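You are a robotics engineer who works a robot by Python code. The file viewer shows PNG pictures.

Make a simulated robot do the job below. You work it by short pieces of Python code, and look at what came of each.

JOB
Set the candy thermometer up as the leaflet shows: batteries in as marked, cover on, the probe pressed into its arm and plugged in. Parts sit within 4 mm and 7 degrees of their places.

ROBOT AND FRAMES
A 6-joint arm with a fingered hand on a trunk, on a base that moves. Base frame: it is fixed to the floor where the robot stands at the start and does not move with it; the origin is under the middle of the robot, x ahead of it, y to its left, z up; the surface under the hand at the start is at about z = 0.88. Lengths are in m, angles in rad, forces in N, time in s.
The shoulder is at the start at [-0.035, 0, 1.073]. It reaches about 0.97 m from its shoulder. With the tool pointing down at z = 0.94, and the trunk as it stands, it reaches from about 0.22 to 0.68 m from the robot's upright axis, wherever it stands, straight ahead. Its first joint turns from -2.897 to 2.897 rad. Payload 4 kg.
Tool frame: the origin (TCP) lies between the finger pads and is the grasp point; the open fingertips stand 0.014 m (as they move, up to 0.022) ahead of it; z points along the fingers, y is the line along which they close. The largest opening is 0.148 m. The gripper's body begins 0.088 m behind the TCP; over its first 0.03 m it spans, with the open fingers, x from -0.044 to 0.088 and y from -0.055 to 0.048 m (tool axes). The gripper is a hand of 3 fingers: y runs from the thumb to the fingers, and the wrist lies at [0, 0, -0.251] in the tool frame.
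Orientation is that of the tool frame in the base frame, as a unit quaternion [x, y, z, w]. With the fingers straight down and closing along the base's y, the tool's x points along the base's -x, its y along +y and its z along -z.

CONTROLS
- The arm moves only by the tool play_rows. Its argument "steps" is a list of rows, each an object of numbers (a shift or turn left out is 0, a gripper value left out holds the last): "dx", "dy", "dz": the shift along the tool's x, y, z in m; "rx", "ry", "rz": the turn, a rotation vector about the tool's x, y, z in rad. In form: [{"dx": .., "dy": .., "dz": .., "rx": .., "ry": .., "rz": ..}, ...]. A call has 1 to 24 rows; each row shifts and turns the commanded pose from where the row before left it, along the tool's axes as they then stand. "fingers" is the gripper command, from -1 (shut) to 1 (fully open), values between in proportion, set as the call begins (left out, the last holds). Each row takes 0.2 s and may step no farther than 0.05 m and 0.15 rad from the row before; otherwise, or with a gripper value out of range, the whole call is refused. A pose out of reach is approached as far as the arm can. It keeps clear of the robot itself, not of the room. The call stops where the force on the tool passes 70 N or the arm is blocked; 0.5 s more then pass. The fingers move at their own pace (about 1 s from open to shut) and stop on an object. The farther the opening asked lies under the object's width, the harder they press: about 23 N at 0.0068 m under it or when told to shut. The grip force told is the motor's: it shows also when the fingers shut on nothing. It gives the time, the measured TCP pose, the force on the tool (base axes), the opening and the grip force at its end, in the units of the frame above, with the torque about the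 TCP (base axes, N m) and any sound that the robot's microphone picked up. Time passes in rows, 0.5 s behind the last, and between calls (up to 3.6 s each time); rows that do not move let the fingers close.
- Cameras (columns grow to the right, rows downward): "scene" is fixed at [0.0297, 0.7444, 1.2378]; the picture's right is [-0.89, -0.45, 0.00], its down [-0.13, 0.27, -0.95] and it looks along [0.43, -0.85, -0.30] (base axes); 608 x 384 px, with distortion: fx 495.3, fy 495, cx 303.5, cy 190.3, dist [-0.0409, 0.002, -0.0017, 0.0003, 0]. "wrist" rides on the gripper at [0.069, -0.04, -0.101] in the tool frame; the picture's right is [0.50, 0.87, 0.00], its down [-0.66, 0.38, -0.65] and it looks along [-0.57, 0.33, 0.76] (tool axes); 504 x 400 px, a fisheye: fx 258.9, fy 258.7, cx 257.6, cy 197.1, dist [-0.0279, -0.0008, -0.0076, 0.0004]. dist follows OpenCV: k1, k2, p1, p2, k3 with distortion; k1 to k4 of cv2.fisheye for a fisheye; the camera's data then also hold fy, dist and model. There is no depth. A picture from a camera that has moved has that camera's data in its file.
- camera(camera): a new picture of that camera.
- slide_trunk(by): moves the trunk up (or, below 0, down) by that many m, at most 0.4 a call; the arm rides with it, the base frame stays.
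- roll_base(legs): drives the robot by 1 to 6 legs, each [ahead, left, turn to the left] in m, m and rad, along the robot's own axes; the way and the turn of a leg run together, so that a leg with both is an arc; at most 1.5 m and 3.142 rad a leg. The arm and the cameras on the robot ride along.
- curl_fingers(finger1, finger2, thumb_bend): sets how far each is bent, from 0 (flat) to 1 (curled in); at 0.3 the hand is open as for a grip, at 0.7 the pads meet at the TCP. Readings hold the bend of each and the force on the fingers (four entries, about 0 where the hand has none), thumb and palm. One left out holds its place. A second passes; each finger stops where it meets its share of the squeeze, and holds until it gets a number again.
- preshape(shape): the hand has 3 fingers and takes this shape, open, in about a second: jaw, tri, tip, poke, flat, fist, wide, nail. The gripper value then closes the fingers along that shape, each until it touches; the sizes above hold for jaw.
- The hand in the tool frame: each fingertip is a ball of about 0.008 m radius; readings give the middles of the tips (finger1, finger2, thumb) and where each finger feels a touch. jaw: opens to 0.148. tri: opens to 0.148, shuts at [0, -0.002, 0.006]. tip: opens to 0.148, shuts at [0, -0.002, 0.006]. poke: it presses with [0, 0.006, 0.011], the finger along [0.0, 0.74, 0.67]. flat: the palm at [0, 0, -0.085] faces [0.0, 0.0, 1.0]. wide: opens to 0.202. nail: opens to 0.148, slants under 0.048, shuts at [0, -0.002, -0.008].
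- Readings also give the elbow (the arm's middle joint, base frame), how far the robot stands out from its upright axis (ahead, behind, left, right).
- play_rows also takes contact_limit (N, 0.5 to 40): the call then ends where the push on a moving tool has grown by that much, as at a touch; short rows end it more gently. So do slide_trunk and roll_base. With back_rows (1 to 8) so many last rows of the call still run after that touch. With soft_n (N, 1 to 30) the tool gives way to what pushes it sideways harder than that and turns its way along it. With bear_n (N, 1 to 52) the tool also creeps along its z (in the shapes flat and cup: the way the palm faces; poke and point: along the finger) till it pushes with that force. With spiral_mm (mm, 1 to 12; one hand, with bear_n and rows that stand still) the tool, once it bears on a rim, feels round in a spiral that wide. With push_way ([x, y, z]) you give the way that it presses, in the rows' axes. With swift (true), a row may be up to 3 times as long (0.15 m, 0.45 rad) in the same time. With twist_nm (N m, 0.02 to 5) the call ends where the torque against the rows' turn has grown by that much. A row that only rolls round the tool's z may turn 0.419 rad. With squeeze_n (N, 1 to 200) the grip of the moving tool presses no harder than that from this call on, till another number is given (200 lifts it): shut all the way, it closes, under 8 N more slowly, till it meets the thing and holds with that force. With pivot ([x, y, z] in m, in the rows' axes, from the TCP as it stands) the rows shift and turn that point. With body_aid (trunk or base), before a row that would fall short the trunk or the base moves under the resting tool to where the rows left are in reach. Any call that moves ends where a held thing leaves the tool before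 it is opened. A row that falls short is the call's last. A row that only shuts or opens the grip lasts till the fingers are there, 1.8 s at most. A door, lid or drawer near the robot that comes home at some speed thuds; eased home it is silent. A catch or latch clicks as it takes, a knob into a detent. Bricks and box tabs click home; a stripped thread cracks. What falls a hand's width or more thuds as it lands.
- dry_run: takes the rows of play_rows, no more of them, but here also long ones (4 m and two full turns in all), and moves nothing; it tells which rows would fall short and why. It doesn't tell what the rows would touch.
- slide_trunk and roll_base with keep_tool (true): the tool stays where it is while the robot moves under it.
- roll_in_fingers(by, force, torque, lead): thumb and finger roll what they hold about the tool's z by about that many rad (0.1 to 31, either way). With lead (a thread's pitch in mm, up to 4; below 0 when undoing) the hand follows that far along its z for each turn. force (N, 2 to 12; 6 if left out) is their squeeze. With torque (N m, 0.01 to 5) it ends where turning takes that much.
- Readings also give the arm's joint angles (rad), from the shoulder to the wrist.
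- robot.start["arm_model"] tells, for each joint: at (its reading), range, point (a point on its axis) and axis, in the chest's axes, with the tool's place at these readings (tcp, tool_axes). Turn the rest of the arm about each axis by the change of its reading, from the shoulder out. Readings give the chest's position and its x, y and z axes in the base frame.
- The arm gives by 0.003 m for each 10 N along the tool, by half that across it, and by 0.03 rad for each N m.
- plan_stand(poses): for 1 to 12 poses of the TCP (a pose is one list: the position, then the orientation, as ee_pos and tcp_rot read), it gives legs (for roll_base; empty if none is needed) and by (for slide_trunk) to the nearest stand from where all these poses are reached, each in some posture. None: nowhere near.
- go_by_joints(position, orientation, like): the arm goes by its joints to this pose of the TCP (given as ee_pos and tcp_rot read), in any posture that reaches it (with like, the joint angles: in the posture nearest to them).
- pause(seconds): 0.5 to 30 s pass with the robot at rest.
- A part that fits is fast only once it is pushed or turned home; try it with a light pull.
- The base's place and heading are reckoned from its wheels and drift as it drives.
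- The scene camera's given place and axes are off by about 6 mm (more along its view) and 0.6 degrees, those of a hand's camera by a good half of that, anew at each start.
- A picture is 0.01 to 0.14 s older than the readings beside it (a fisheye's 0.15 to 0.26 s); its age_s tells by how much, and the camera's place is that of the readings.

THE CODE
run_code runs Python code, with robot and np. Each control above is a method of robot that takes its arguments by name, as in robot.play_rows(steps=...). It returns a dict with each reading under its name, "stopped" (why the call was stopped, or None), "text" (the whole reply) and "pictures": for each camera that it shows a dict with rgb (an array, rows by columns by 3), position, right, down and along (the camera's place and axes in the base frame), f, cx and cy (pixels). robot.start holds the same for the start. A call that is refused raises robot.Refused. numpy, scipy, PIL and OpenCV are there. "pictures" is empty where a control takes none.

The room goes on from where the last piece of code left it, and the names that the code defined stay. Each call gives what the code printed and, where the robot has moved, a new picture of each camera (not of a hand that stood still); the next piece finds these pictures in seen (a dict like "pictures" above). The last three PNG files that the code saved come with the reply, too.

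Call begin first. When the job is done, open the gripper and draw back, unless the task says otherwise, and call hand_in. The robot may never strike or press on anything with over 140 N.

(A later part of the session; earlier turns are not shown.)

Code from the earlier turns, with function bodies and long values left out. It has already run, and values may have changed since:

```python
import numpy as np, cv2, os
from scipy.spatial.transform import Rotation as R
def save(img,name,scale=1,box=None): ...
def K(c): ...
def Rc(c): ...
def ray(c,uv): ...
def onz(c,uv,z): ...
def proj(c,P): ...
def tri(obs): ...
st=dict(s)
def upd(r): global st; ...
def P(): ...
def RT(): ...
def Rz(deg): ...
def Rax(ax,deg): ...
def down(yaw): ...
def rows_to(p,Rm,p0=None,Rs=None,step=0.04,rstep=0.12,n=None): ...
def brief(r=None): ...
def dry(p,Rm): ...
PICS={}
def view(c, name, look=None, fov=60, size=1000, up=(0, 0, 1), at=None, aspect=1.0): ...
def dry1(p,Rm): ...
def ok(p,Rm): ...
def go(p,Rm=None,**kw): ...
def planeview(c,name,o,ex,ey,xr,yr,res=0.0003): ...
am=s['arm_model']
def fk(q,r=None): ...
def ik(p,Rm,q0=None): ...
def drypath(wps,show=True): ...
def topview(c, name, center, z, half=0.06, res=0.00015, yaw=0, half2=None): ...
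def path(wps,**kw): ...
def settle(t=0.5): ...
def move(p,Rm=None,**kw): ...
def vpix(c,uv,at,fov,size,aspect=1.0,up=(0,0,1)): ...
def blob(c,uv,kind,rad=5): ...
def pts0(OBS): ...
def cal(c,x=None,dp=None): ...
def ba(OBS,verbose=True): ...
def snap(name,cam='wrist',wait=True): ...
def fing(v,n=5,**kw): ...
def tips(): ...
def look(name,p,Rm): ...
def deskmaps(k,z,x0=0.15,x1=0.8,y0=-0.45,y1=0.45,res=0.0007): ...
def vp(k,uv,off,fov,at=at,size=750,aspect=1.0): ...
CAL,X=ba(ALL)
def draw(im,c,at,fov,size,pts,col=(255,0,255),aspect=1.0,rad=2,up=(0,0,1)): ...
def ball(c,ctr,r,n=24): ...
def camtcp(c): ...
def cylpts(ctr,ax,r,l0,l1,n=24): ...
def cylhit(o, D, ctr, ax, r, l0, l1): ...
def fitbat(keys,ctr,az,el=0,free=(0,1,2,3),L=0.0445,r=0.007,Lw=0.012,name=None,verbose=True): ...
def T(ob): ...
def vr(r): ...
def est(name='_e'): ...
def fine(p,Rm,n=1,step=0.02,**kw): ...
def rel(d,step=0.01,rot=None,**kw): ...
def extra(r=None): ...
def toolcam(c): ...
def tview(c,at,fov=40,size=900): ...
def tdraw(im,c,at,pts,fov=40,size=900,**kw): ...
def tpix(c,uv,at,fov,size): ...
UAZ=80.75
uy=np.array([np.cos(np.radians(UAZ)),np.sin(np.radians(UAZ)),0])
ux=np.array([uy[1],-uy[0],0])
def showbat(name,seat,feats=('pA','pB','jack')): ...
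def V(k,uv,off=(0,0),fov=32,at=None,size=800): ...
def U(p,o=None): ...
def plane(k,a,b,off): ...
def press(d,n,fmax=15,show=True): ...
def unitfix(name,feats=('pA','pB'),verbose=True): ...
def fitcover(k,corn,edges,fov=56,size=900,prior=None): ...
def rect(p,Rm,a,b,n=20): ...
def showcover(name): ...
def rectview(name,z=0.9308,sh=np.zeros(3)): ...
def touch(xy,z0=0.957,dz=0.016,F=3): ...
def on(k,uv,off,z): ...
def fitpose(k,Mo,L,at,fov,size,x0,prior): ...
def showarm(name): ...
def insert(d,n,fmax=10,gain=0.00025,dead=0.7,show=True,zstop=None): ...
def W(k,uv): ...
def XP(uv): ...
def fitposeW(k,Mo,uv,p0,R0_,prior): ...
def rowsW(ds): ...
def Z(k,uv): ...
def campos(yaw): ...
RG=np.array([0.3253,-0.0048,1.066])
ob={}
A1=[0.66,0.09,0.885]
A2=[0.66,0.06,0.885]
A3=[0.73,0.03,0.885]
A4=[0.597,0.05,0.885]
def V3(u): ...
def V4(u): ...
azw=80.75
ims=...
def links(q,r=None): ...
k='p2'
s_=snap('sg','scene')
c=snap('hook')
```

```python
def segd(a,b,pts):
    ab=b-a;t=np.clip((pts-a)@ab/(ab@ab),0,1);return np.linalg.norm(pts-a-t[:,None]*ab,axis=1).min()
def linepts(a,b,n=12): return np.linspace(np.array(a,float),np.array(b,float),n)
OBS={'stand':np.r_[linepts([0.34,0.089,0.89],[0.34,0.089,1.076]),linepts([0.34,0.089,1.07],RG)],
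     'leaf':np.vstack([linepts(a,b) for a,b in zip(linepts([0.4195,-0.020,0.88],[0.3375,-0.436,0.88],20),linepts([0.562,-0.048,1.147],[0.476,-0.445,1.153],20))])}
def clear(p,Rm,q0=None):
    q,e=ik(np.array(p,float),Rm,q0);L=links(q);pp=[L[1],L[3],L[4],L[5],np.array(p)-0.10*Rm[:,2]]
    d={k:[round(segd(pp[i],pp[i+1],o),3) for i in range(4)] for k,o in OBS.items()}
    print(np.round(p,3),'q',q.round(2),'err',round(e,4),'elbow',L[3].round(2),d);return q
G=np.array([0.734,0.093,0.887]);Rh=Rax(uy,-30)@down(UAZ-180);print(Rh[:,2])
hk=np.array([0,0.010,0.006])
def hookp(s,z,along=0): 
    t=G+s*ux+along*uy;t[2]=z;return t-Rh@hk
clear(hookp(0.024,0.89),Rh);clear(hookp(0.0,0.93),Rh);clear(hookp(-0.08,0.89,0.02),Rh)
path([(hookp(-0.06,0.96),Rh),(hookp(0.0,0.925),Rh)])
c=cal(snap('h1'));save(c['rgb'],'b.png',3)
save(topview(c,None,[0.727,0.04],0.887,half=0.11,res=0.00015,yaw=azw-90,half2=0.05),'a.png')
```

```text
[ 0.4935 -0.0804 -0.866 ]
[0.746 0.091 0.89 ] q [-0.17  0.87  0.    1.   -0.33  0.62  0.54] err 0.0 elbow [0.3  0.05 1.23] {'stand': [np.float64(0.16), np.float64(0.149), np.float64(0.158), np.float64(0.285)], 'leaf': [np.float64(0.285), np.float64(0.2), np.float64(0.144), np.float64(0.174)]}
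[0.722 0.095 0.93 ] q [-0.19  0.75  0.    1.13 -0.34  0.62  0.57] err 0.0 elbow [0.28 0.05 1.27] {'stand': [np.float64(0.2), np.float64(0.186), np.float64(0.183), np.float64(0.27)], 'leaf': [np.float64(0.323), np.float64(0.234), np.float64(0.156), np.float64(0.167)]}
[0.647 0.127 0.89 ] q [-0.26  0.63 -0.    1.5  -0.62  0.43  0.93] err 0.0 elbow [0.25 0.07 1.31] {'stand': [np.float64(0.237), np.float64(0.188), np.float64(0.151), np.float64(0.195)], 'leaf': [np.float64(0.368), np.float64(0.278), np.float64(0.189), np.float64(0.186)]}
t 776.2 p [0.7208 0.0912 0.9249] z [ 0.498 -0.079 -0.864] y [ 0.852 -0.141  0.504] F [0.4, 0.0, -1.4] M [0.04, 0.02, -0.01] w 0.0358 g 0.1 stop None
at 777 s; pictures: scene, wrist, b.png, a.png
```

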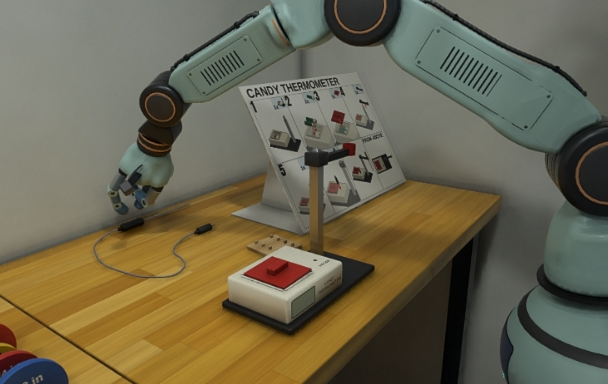

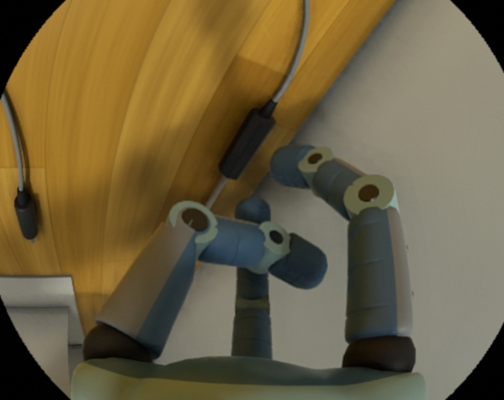

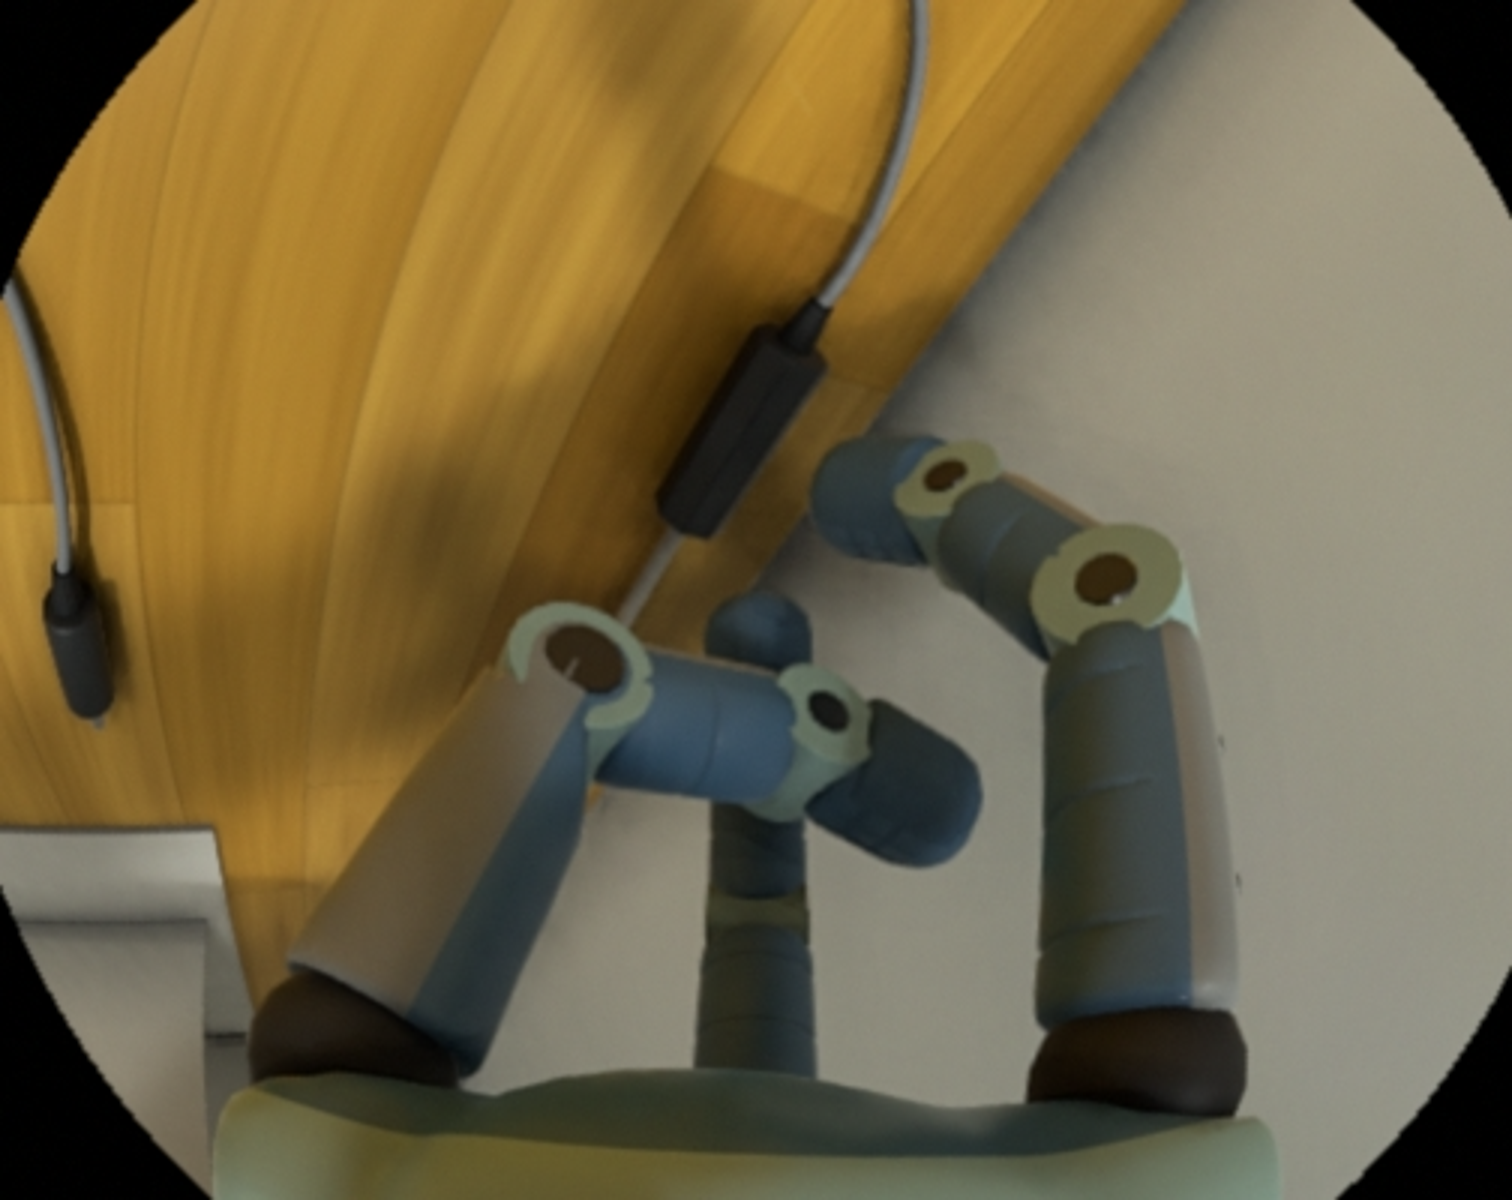

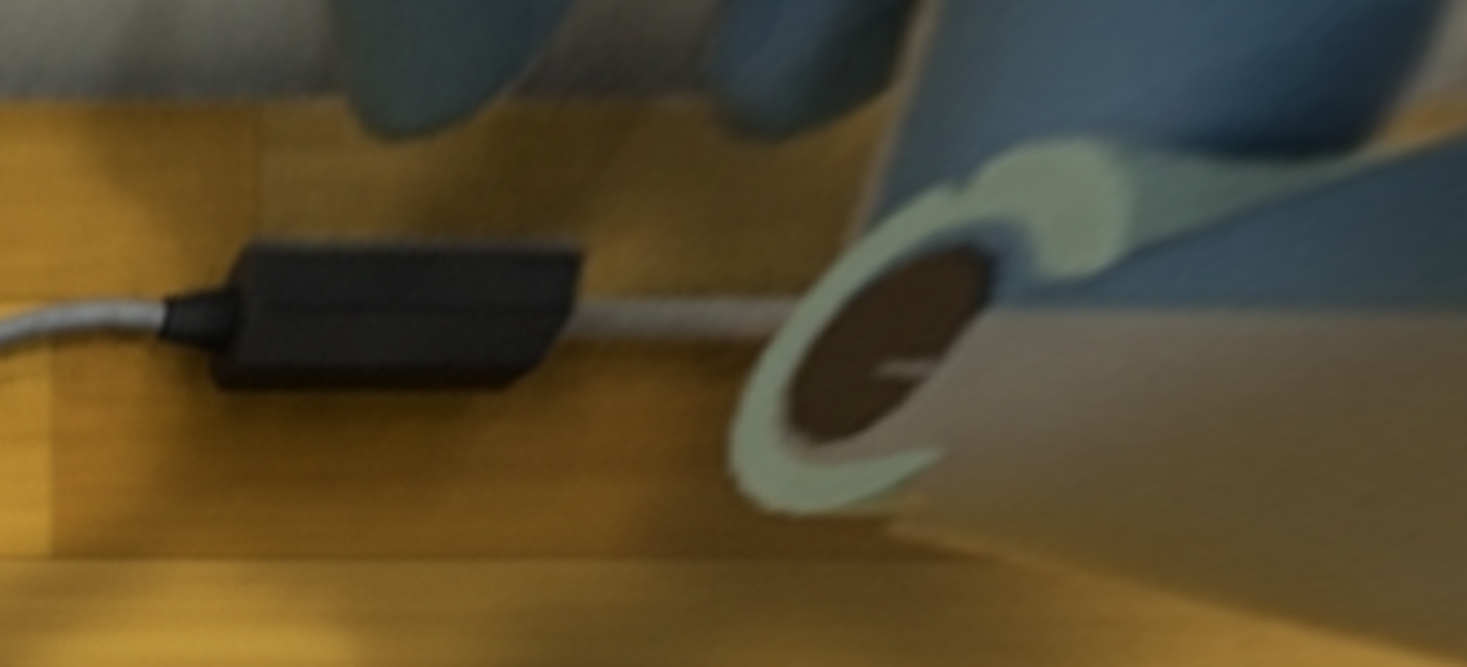

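```python
G=np.array([0.7372,0.0905,0.887])
fine(hookp(0.022,0.912),Rh,n=1,contact_limit=4)
r=rel([0,0,-0.028],step=0.003,contact_limit=3);settle();extra()
print('tips z',[(P()+RT()@np.array(t)).round(4) for t in st['fingertips']])
c=cal(snap('h2'));save(c['rgb'],'b.png',3)
s_=snap('sg','scene');save(s_['rgb'],'a.png',10,(95,170,195,250))
```

```text
est [0.7482 0.0889 0.9088] err [ 0.0008  0.     -0.0034] rot err deg [ 0.05 -0.22 -0.05] F [1.2, 0.4, -0.6]
t 781.3 p [0.7468 0.0916 0.8911] z [ 0.498 -0.079 -0.864] y [ 0.852 -0.141  0.504] F [-0.1, 0.2, 1.8] M [-0.01, -0.03, -0.03] w 0.0364 g 0.8 stop stopped in row 10: the force on the tool changed by as much as was asked; the commanded pose now lies on the row's line, as far along as the tool got
    mean force: [0.35, 0.25, 1.29]
    finger forces: [0.0, 0.0, 0.0, 0.0, 0.0, 0.0]
    fingertips: [[0.0158, 0.009, 0.0054], [-0.0161, 0.0087, 0.0057], [-0.0002, 0.0286, -0.0382]]
tips z [array([0.7589, 0.1041, 0.8904]), array([0.7536, 0.0726, 0.8899]), array([0.7514, 0.0891, 0.9379])]
at 783 s; pictures: scene, wrist, b.png, a.png
```

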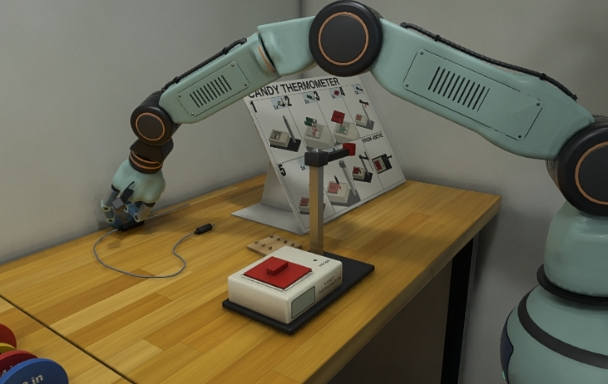

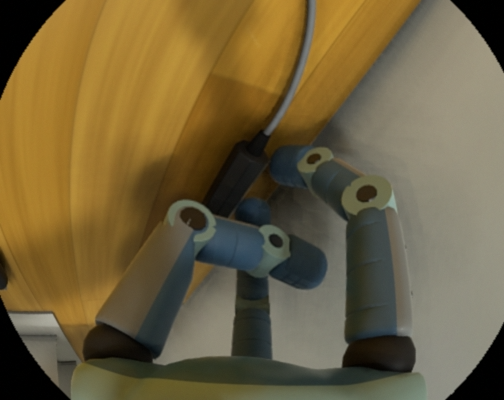

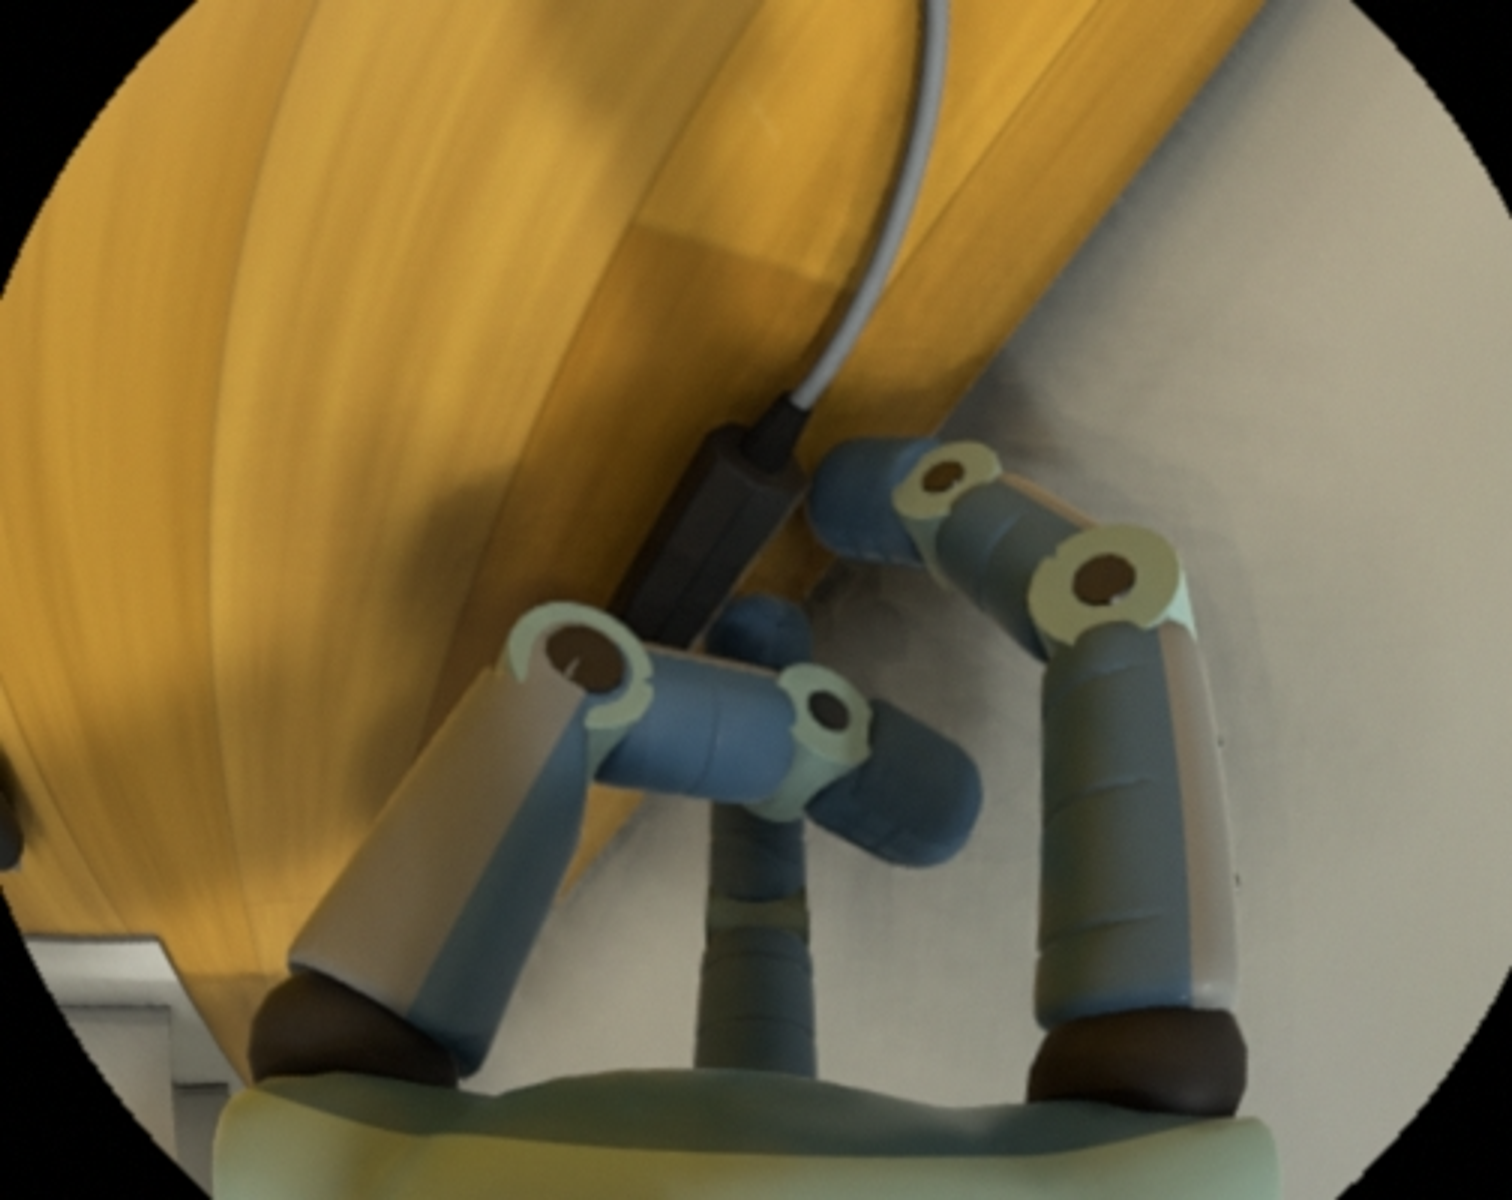

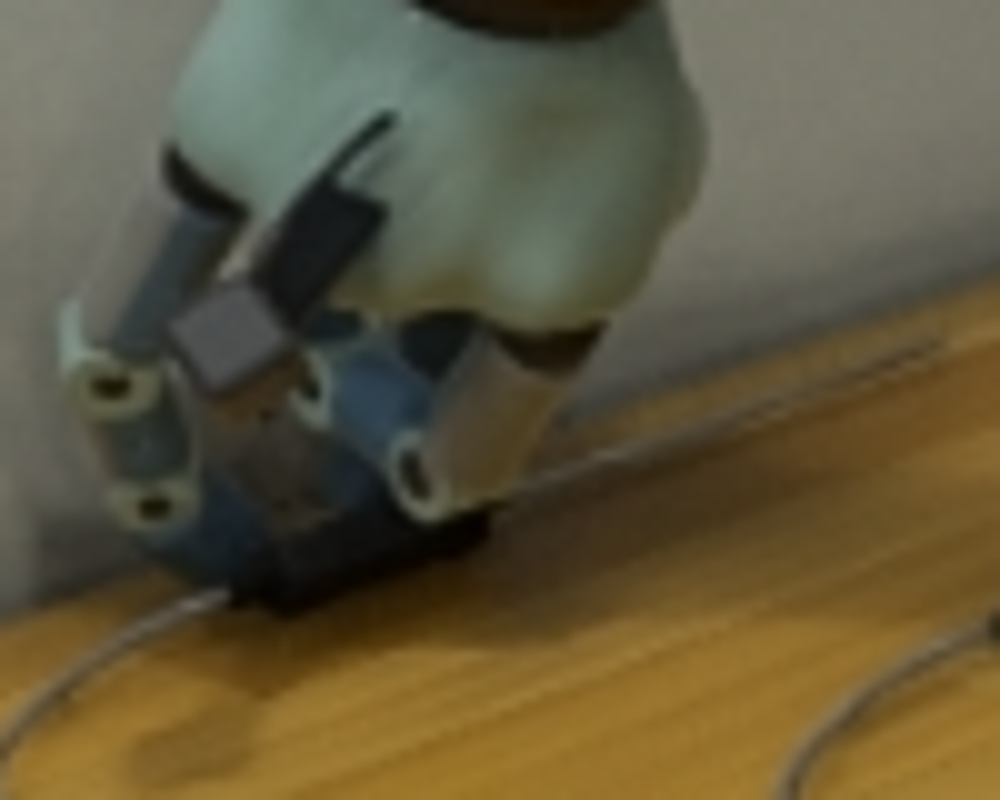

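```python
rel([0,0,0.0015]);
r=rel(-0.035*ux,step=0.003,contact_limit=6);settle();extra()
c=cal(snap('h3'));save(c['rgb'],'b.png',3)
s_=snap('sg','scene');save(s_['rgb'],'a.png',8,(85,170,225,280))
```

```text
t 783.5 p [0.7466 0.0894 0.8922] z [ 0.496 -0.08  -0.864] y [ 0.853 -0.14   0.503] F [-0.6, -0.2, -0.5] M [0.0, -0.02, 0.01] w 0.0354 g 0.1 stop None
t 786.4 p [0.7128 0.0968 0.8924] z [ 0.498 -0.079 -0.864] y [ 0.852 -0.141  0.504] F [-0.9, 0.3, 0.6] M [-0.02, 0.01, -0.02] w 0.036 g 0.1 stop None
    mean force: [-0.3, -0.04, 0.05]
    finger forces: [0.2, 0.0, 0.0, 0.1, 0.0, 0.0]
    fingertips: [[0.0178, 0.0096, 0.0063], [-0.0162, 0.0096, 0.0057], [0.0003, 0.0281, -0.0382]]
at 788 s; pictures: scene, wrist, b.png, a.png
```

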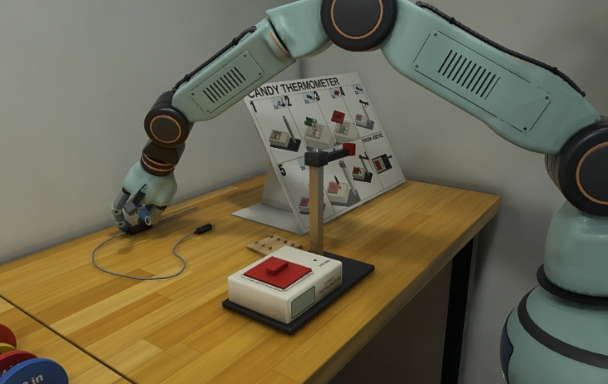

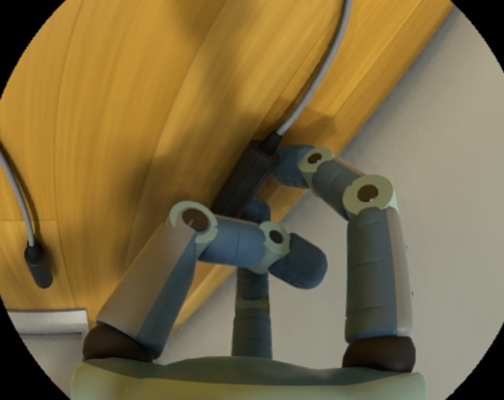

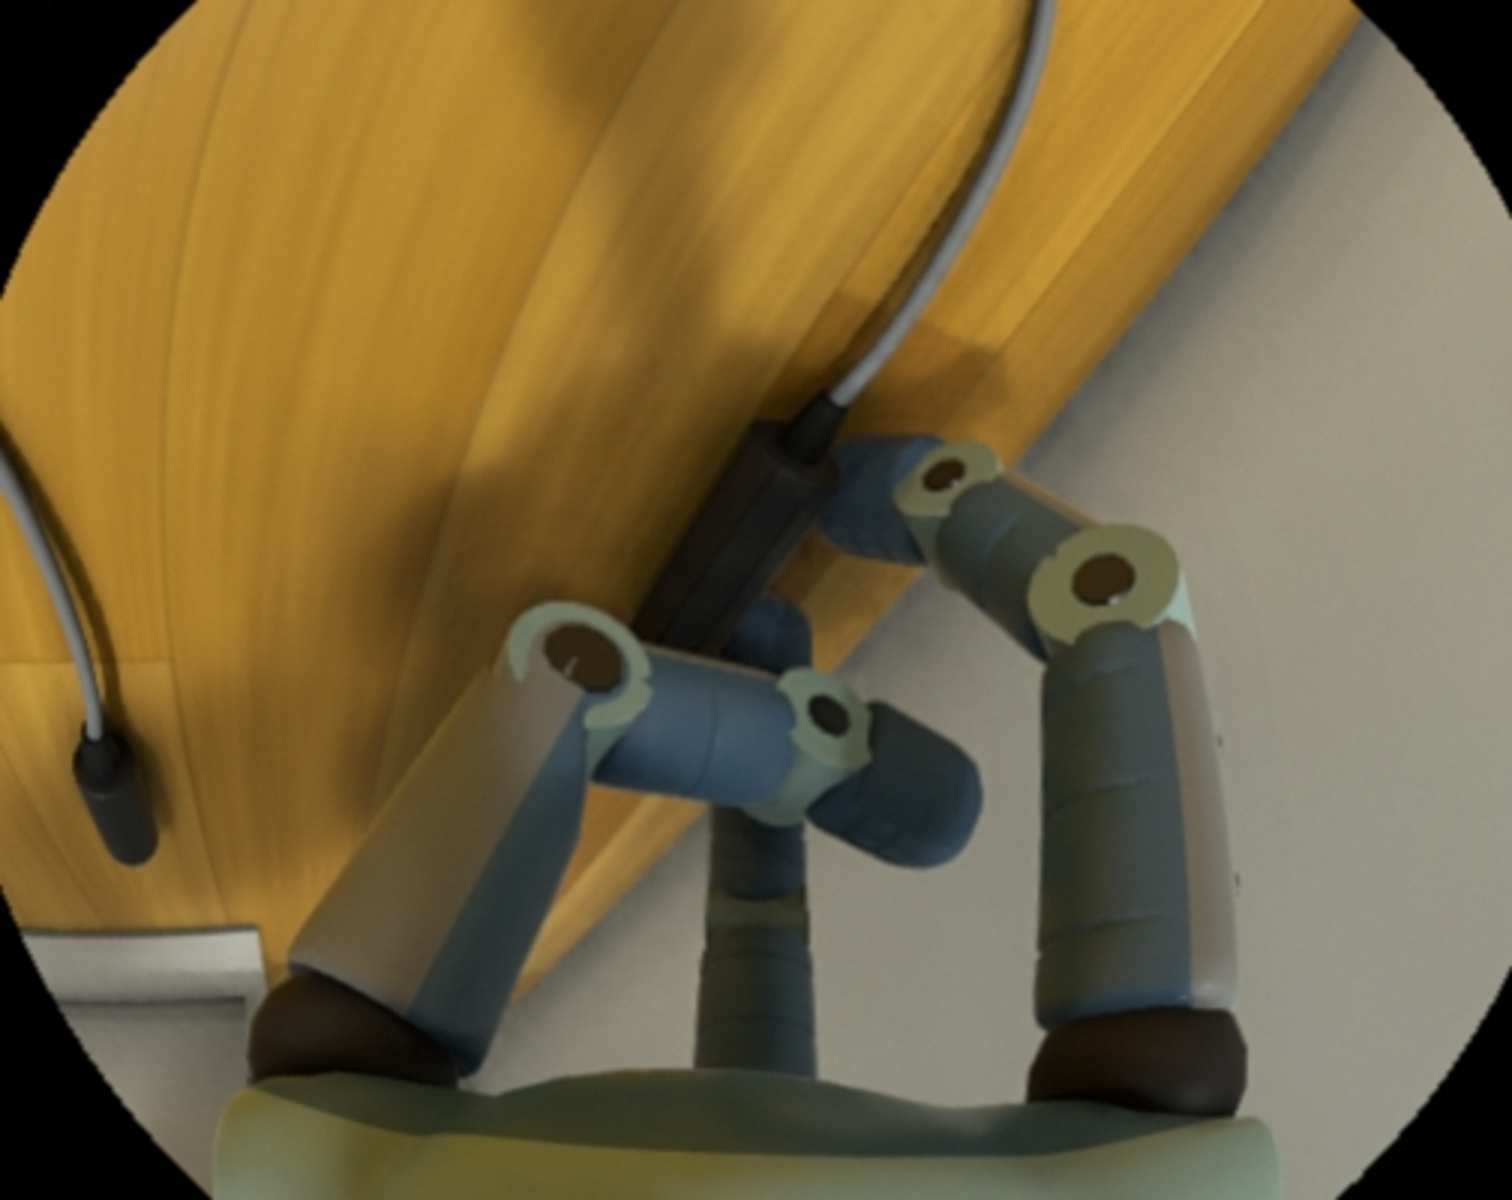

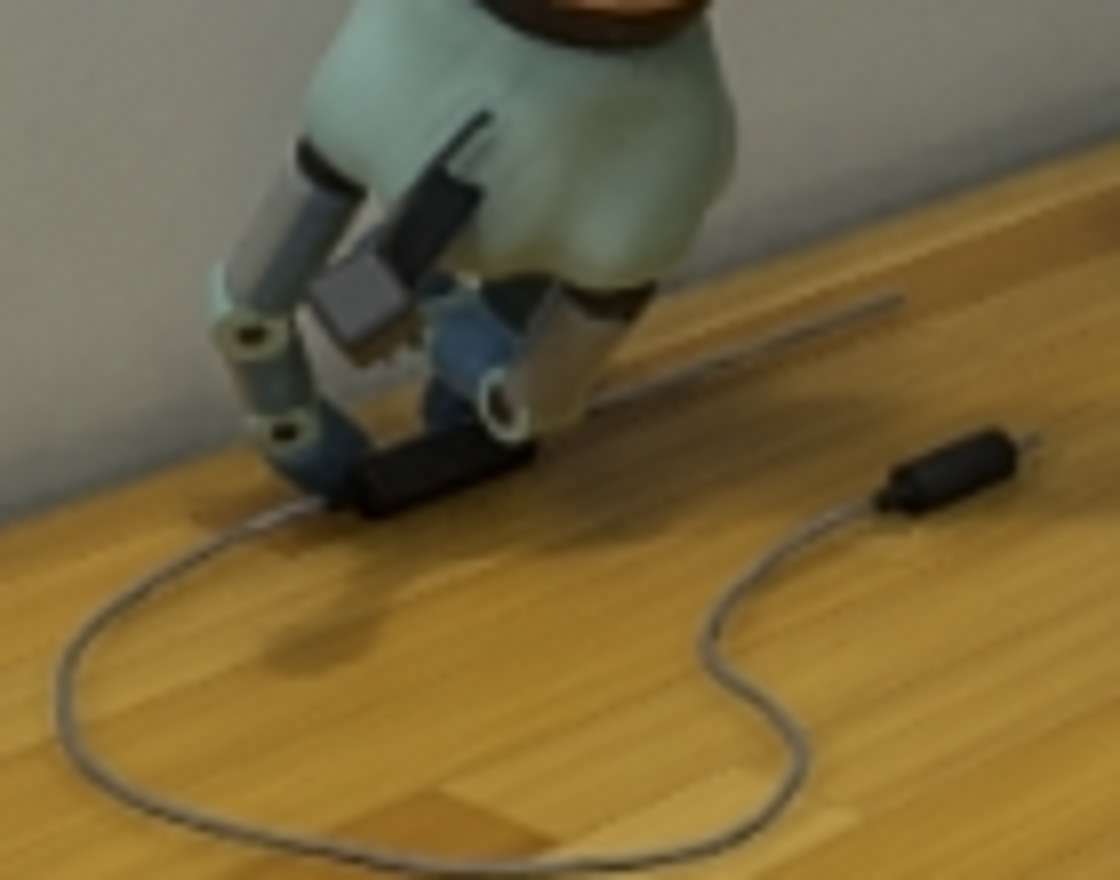

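```python
clear([0.657,0.104,0.895],down(UAZ-180));clear([0.657,0.104,0.95],down(UAZ-180))
r=rel(-0.057*ux,step=0.003,contact_limit=6);settle();extra()
rel(0.008*ux,step=0.004);rel([0,0,0.04],step=0.01);settle()
c=cal(snap('h4'));save(c['rgb'],'b.png',3)
s_=snap('sg','scene');save(s_['rgb'],'a.png',8,(85,170,255,290))
```

```text
[0.657 0.104 0.895] q [-0.15  0.97 -0.    0.68 -0.03  1.32  0.32] err 0.0 elbow [0.32 0.05 1.19] {'stand': [np.float64(0.125), np.float64(0.125), np.float64(0.159), np.float64(0.317)], 'leaf': [np.float64(0.256), np.float64(0.182), np.float64(0.138), np.float64(0.179)]}
[0.657 0.104 0.95 ] q [-0.16  0.95  0.    0.58 -0.03  1.45  0.32] err 0.0 elbow [0.31 0.05 1.2 ] {'stand': [np.float64(0.134), np.float64(0.136), np.float64(0.177), np.float64(0.317)], 'leaf': [np.float64(0.263), np.float64(0.196), np.float64(0.151), np.float64(0.179)]}
t 792.3 p [0.6559 0.1063 0.8912] z [ 0.491 -0.082 -0.867] y [ 0.856 -0.139  0.498] F [0.5, 0.0, 0.3] M [0.0, 0.02, -0.01] w 0.036 g 0.2 stop None
    mean force: [-0.18, -0.01, 0.14]
    finger forces: [0.0, 0.0, 0.0, 0.0, 0.1, 0.0]
    fingertips: [[0.0178, 0.0096, 0.0063], [-0.0162, 0.0096, 0.0057], [0.0007, 0.0286, -0.0382]]
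t 793.7 p [0.6644 0.1039 0.8926] z [ 0.489 -0.082 -0.869] y [ 0.857 -0.139  0.495] F [0.6, -0.2, -0.9] M [0.0, 0.06, 0.02] w 0.036 g 0.1 stop None
t 795.1 p [0.6643 0.1049 0.9325] z [ 0.489 -0.082 -0.869] y [ 0.857 -0.139  0.495] F [0.5, -0.6, 0.1] M [0.02, 0.02, -0.01] w 0.036 g 0.2 stop None
at 797 s; pictures: scene, wrist, b.png, a.png
```

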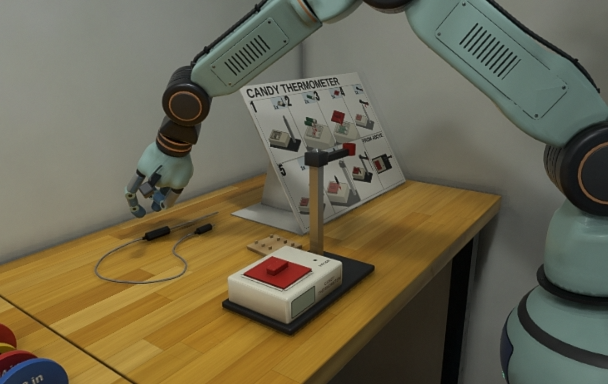

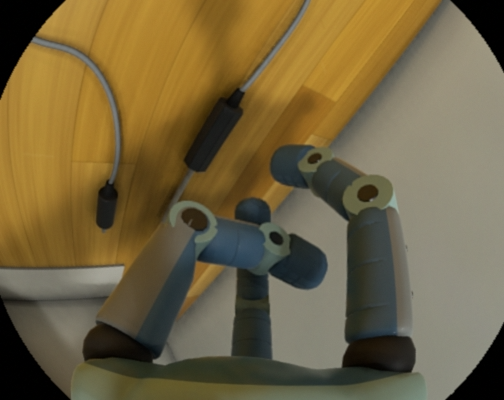

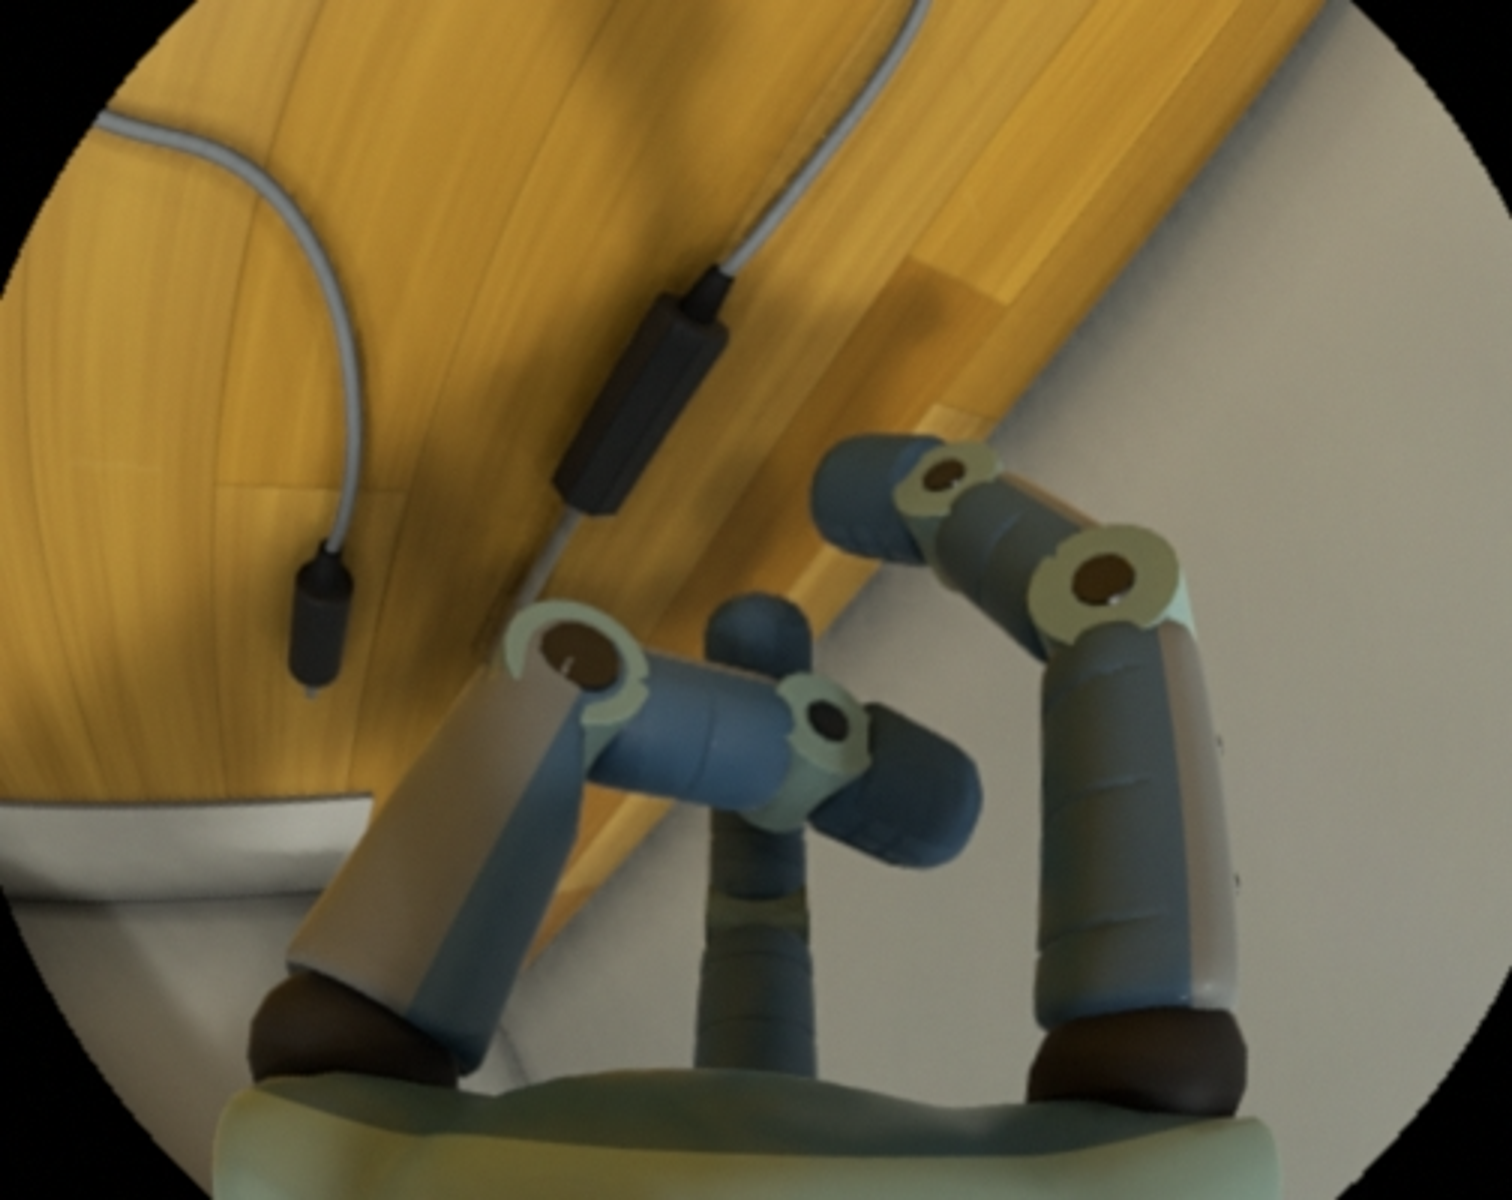

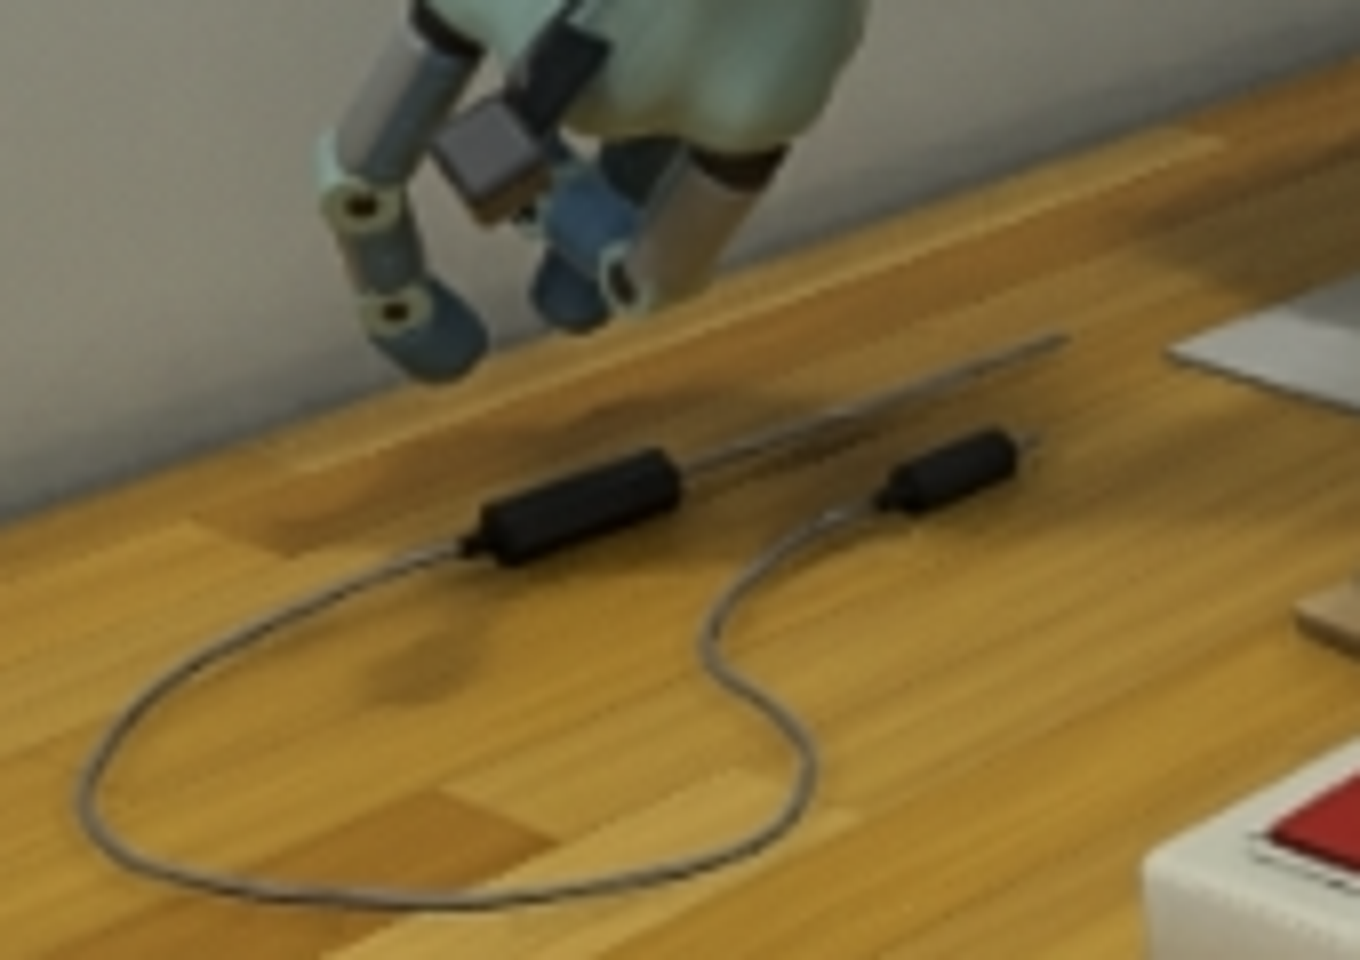

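```python
def horiz(phi,pitch=0):
    # tool z at azimuth phi, pitched down by pitch; tool x up
    f=np.radians(phi);p_=np.radians(pitch)
    z=np.array([np.cos(f)*np.cos(p_),np.sin(f)*np.cos(p_),-np.sin(p_)]);y=np.array([np.sin(f),-np.cos(f),0]);return np.c_[np.cross(y,z),y,z]
def clear(p,Rm,q0=None,show=True):
    q,e=ik(np.array(p,float),Rm,q0);L=links(q);pp=[L[1],L[3],L[4],L[5],np.array(p)-0.10*Rm[:,2]]
    d={k:[round(float(segd(pp[i],pp[i+1],o)),3) for i in range(4)] for k,o in OBS.items()}
    if show: print(np.round(p,3),'q',q.round(2),'err',round(e,4),'elbow',L[3].round(2),d)
    return q
def chain(wps,q=None,n=6):
    p0,R_=P(),RT();q=st['joint angles'] if q is None else q
    for p,Rm in wps:
        rv=R.from_matrix(R_.T@Rm).as_rotvec()
        for i in range(1,n+1):
            q=clear(p0+(np.array(p)-p0)*i/n,R_@R.from_rotvec(rv*i/n).as_matrix(),q,show=(i==n))
        p0,R_=np.array(p,float),Rm
    return q
W1=[([0.657,0.104,0.95],down(UAZ-180)),([0.56,0.15,1.10],down(UAZ-180)),([0.56,0.15,1.12],down(-170)),([0.56,0.15,1.16],horiz(10,45)),([0.56,0.12,1.22],horiz(10,0)),([0.45,0.05,1.235],horiz(40)),([0.33,-0.005,1.235],horiz(70)),([0.33,-0.005,1.09],horiz(70))]
chain(W1)
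J=X['jack']
ds=sorted((np.linalg.norm(c['position']-J),k) for k,c in PICS.items() if c['model']=='fisheye' and 20<proj(c,J)[0]<480 and 10<proj(c,J)[1]<380);print([(round(float(d),3),k) for d,k in ds[:25]])
```

```text
[0.657 0.104 0.95 ] q [-0.16  0.95  0.    0.58 -0.03  1.45  0.32] err 0.0 elbow [0.31 0.05 1.2 ] {'stand': [0.134, 0.136, 0.177, 0.317], 'leaf': [0.263, 0.196, 0.151, 0.179]}
[0.56 0.15 1.1 ] q [-0.27  0.52  0.    0.96 -0.05  1.5   0.43] err 0.0 elbow [0.22 0.06 1.34] {'stand': [0.266, 0.284, 0.291, 0.26], 'leaf': [0.402, 0.345, 0.282, 0.205]}
[0.56 0.15 1.12] q [-0.27  0.53  0.    0.89 -0.05  1.56  1.66] err 0.0 elbow [0.23 0.06 1.34] {'stand': [0.264, 0.285, 0.298, 0.27], 'leaf': [0.401, 0.349, 0.295, 0.211]}
[0.56 0.15 1.16] q [-0.31  0.02  0.    1.79 -0.33  0.41  1.93] err 0.0 elbow [0.07 0.01 1.43] {'stand': [0.349, 0.388, 0.267, 0.221], 'leaf': [0.49, 0.484, 0.309, 0.216]}
[0.56 0.12 1.22] q [-0.23 -0.03  0.    2.23 -3.06  0.8   4.62] err 0.0 elbow [0.05 0.01 1.44] {'stand': [0.353, 0.365, 0.147, 0.144], 'leaf': [0.49, 0.48, 0.281, 0.195]}
[0.45  0.05  1.235] q [ 0.4  -0.15  0.    2.34 -4.33  1.28  5.48] err 0.0 elbow [0.01 0.01 1.45] {'stand': [0.359, 0.399, 0.211, 0.173], 'leaf': [0.49, 0.513, 0.291, 0.211]}
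[ 0.33  -0.005  1.235] q [ 0.77  0.01  0.    2.17 -4.92  1.95  5.48] err 0.0 elbow [ 0.06 -0.03  1.44] {'stand': [0.352, 0.393, 0.301, 0.196], 'leaf': [0.49, 0.475, 0.278, 0.261]}
[ 0.33  -0.005  1.09 ] q [ 0.72  0.33  0.    2.28 -5.01  1.81  5.06] err 0.0 elbow [ 0.14 -0.1   1.39] {'stand': [0.323, 0.316, 0.248, 0.102], 'leaf': [0.47, 0.372, 0.212, 0.193]}
[(0.116, 'g7'), (0.116, 'g8'), (0.13, 'k4'), (0.131, 'g6'), (0.133, 'cv11'), (0.136, 'k3'), (0.143, 'g9'), (0.143, 'g5'), (0.146, 'k2'), (0.146, 'u7'), (0.163, 'n0'), (0.164, 'cv9'), (0.166, 'k0'), (0.167, 'k5'), (0.167, 'm0'), (0.168, 'h8'), (0.168, 'h9'), (0.176, 'h7'), (0.18, 'h6'), (0.181, 'cv8'), (0.182, 'cv7'), (0.183, 'cv6'), (0.186, 'h10'), (0.189, 'cv5'), (0.19, 'u5')]
at 797 s; pictures: none, as the robot has not moved
```

```python
W1=[([0.657,0.104,0.95],down(UAZ-180)),([0.56,0.14,1.10],down(UAZ-180)),([0.48,0.14,1.19],down(-110)),([0.42,0.08,1.22],horiz(70,45)),([0.33,-0.005,1.235],horiz(65,0)),([0.33,-0.005,1.09],horiz(65))]
q=chain(W1)
print(np.round(horiz(70,90)-down(-110),3))
print(drypath(W1))
ims=[]
for k in ('g7','k4','cv11'):
    im=topview(cal(PICS[k]),None,J,0.9308,half=0.06,res=0.0002,yaw=UAZ-90)
    for i in range(0,600,50):
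        cv2.line(im,(i,295),(i,305),(255,0,255),1);cv2.line(im,(295,i),(305,i),(255,0,255),1)
    ims.append(im)
save(np.hstack(ims),'a.png')
```

```text
[0.657 0.104 0.95 ] q [-0.16  0.95  0.    0.58 -0.03  1.45  0.32] err 0.0 elbow [0.31 0.05 1.2 ] {'stand': [0.134, 0.136, 0.177, 0.317], 'leaf': [0.263, 0.196, 0.151, 0.179]}
[0.56 0.14 1.1 ] q [-0.25  0.51  0.    0.97 -0.04  1.49  0.41] err 0.0 elbow [0.22 0.05 1.34] {'stand': [0.267, 0.287, 0.292, 0.258], 'leaf': [0.404, 0.345, 0.276, 0.195]}
[0.48 0.14 1.19] q [-0.3   0.26  0.    1.13 -0.05  1.58  0.65] err 0.0 elbow [0.15 0.04 1.4 ] {'stand': [0.318, 0.37, 0.363, 0.261], 'leaf': [0.489, 0.439, 0.358, 0.25]}
[0.42 0.08 1.22] q [ 0.25 -0.11  0.    1.76  0.85  1.34 -0.12] err 0.0 elbow [0.03 0.   1.44] {'stand': [0.357, 0.431, 0.343, 0.233], 'leaf': [0.49, 0.518, 0.313, 0.228]}
[ 0.33  -0.005  1.235] q [ 0.79 -0.04  0.    2.24  1.41  1.91 -0.8 ] err 0.0 elbow [ 0.04 -0.02  1.44] {'stand': [0.354, 0.4, 0.301, 0.196], 'leaf': [0.49, 0.491, 0.297, 0.269]}
[ 0.33  -0.005  1.09 ] q [ 0.74  0.3   0.    2.35  1.33  1.78 -1.25] err 0.0 elbow [ 0.13 -0.1   1.4 ] {'stand': [0.327, 0.321, 0.248, 0.101], 'leaf': [0.481, 0.385, 0.231, 0.2]}
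[[ 0. -0.  0.]
 [-0. -0.  0.]
 [ 0.  0.  0.]]
12 every row is in reach
True
at 797 s; pictures: scene, wrist, a.png
```

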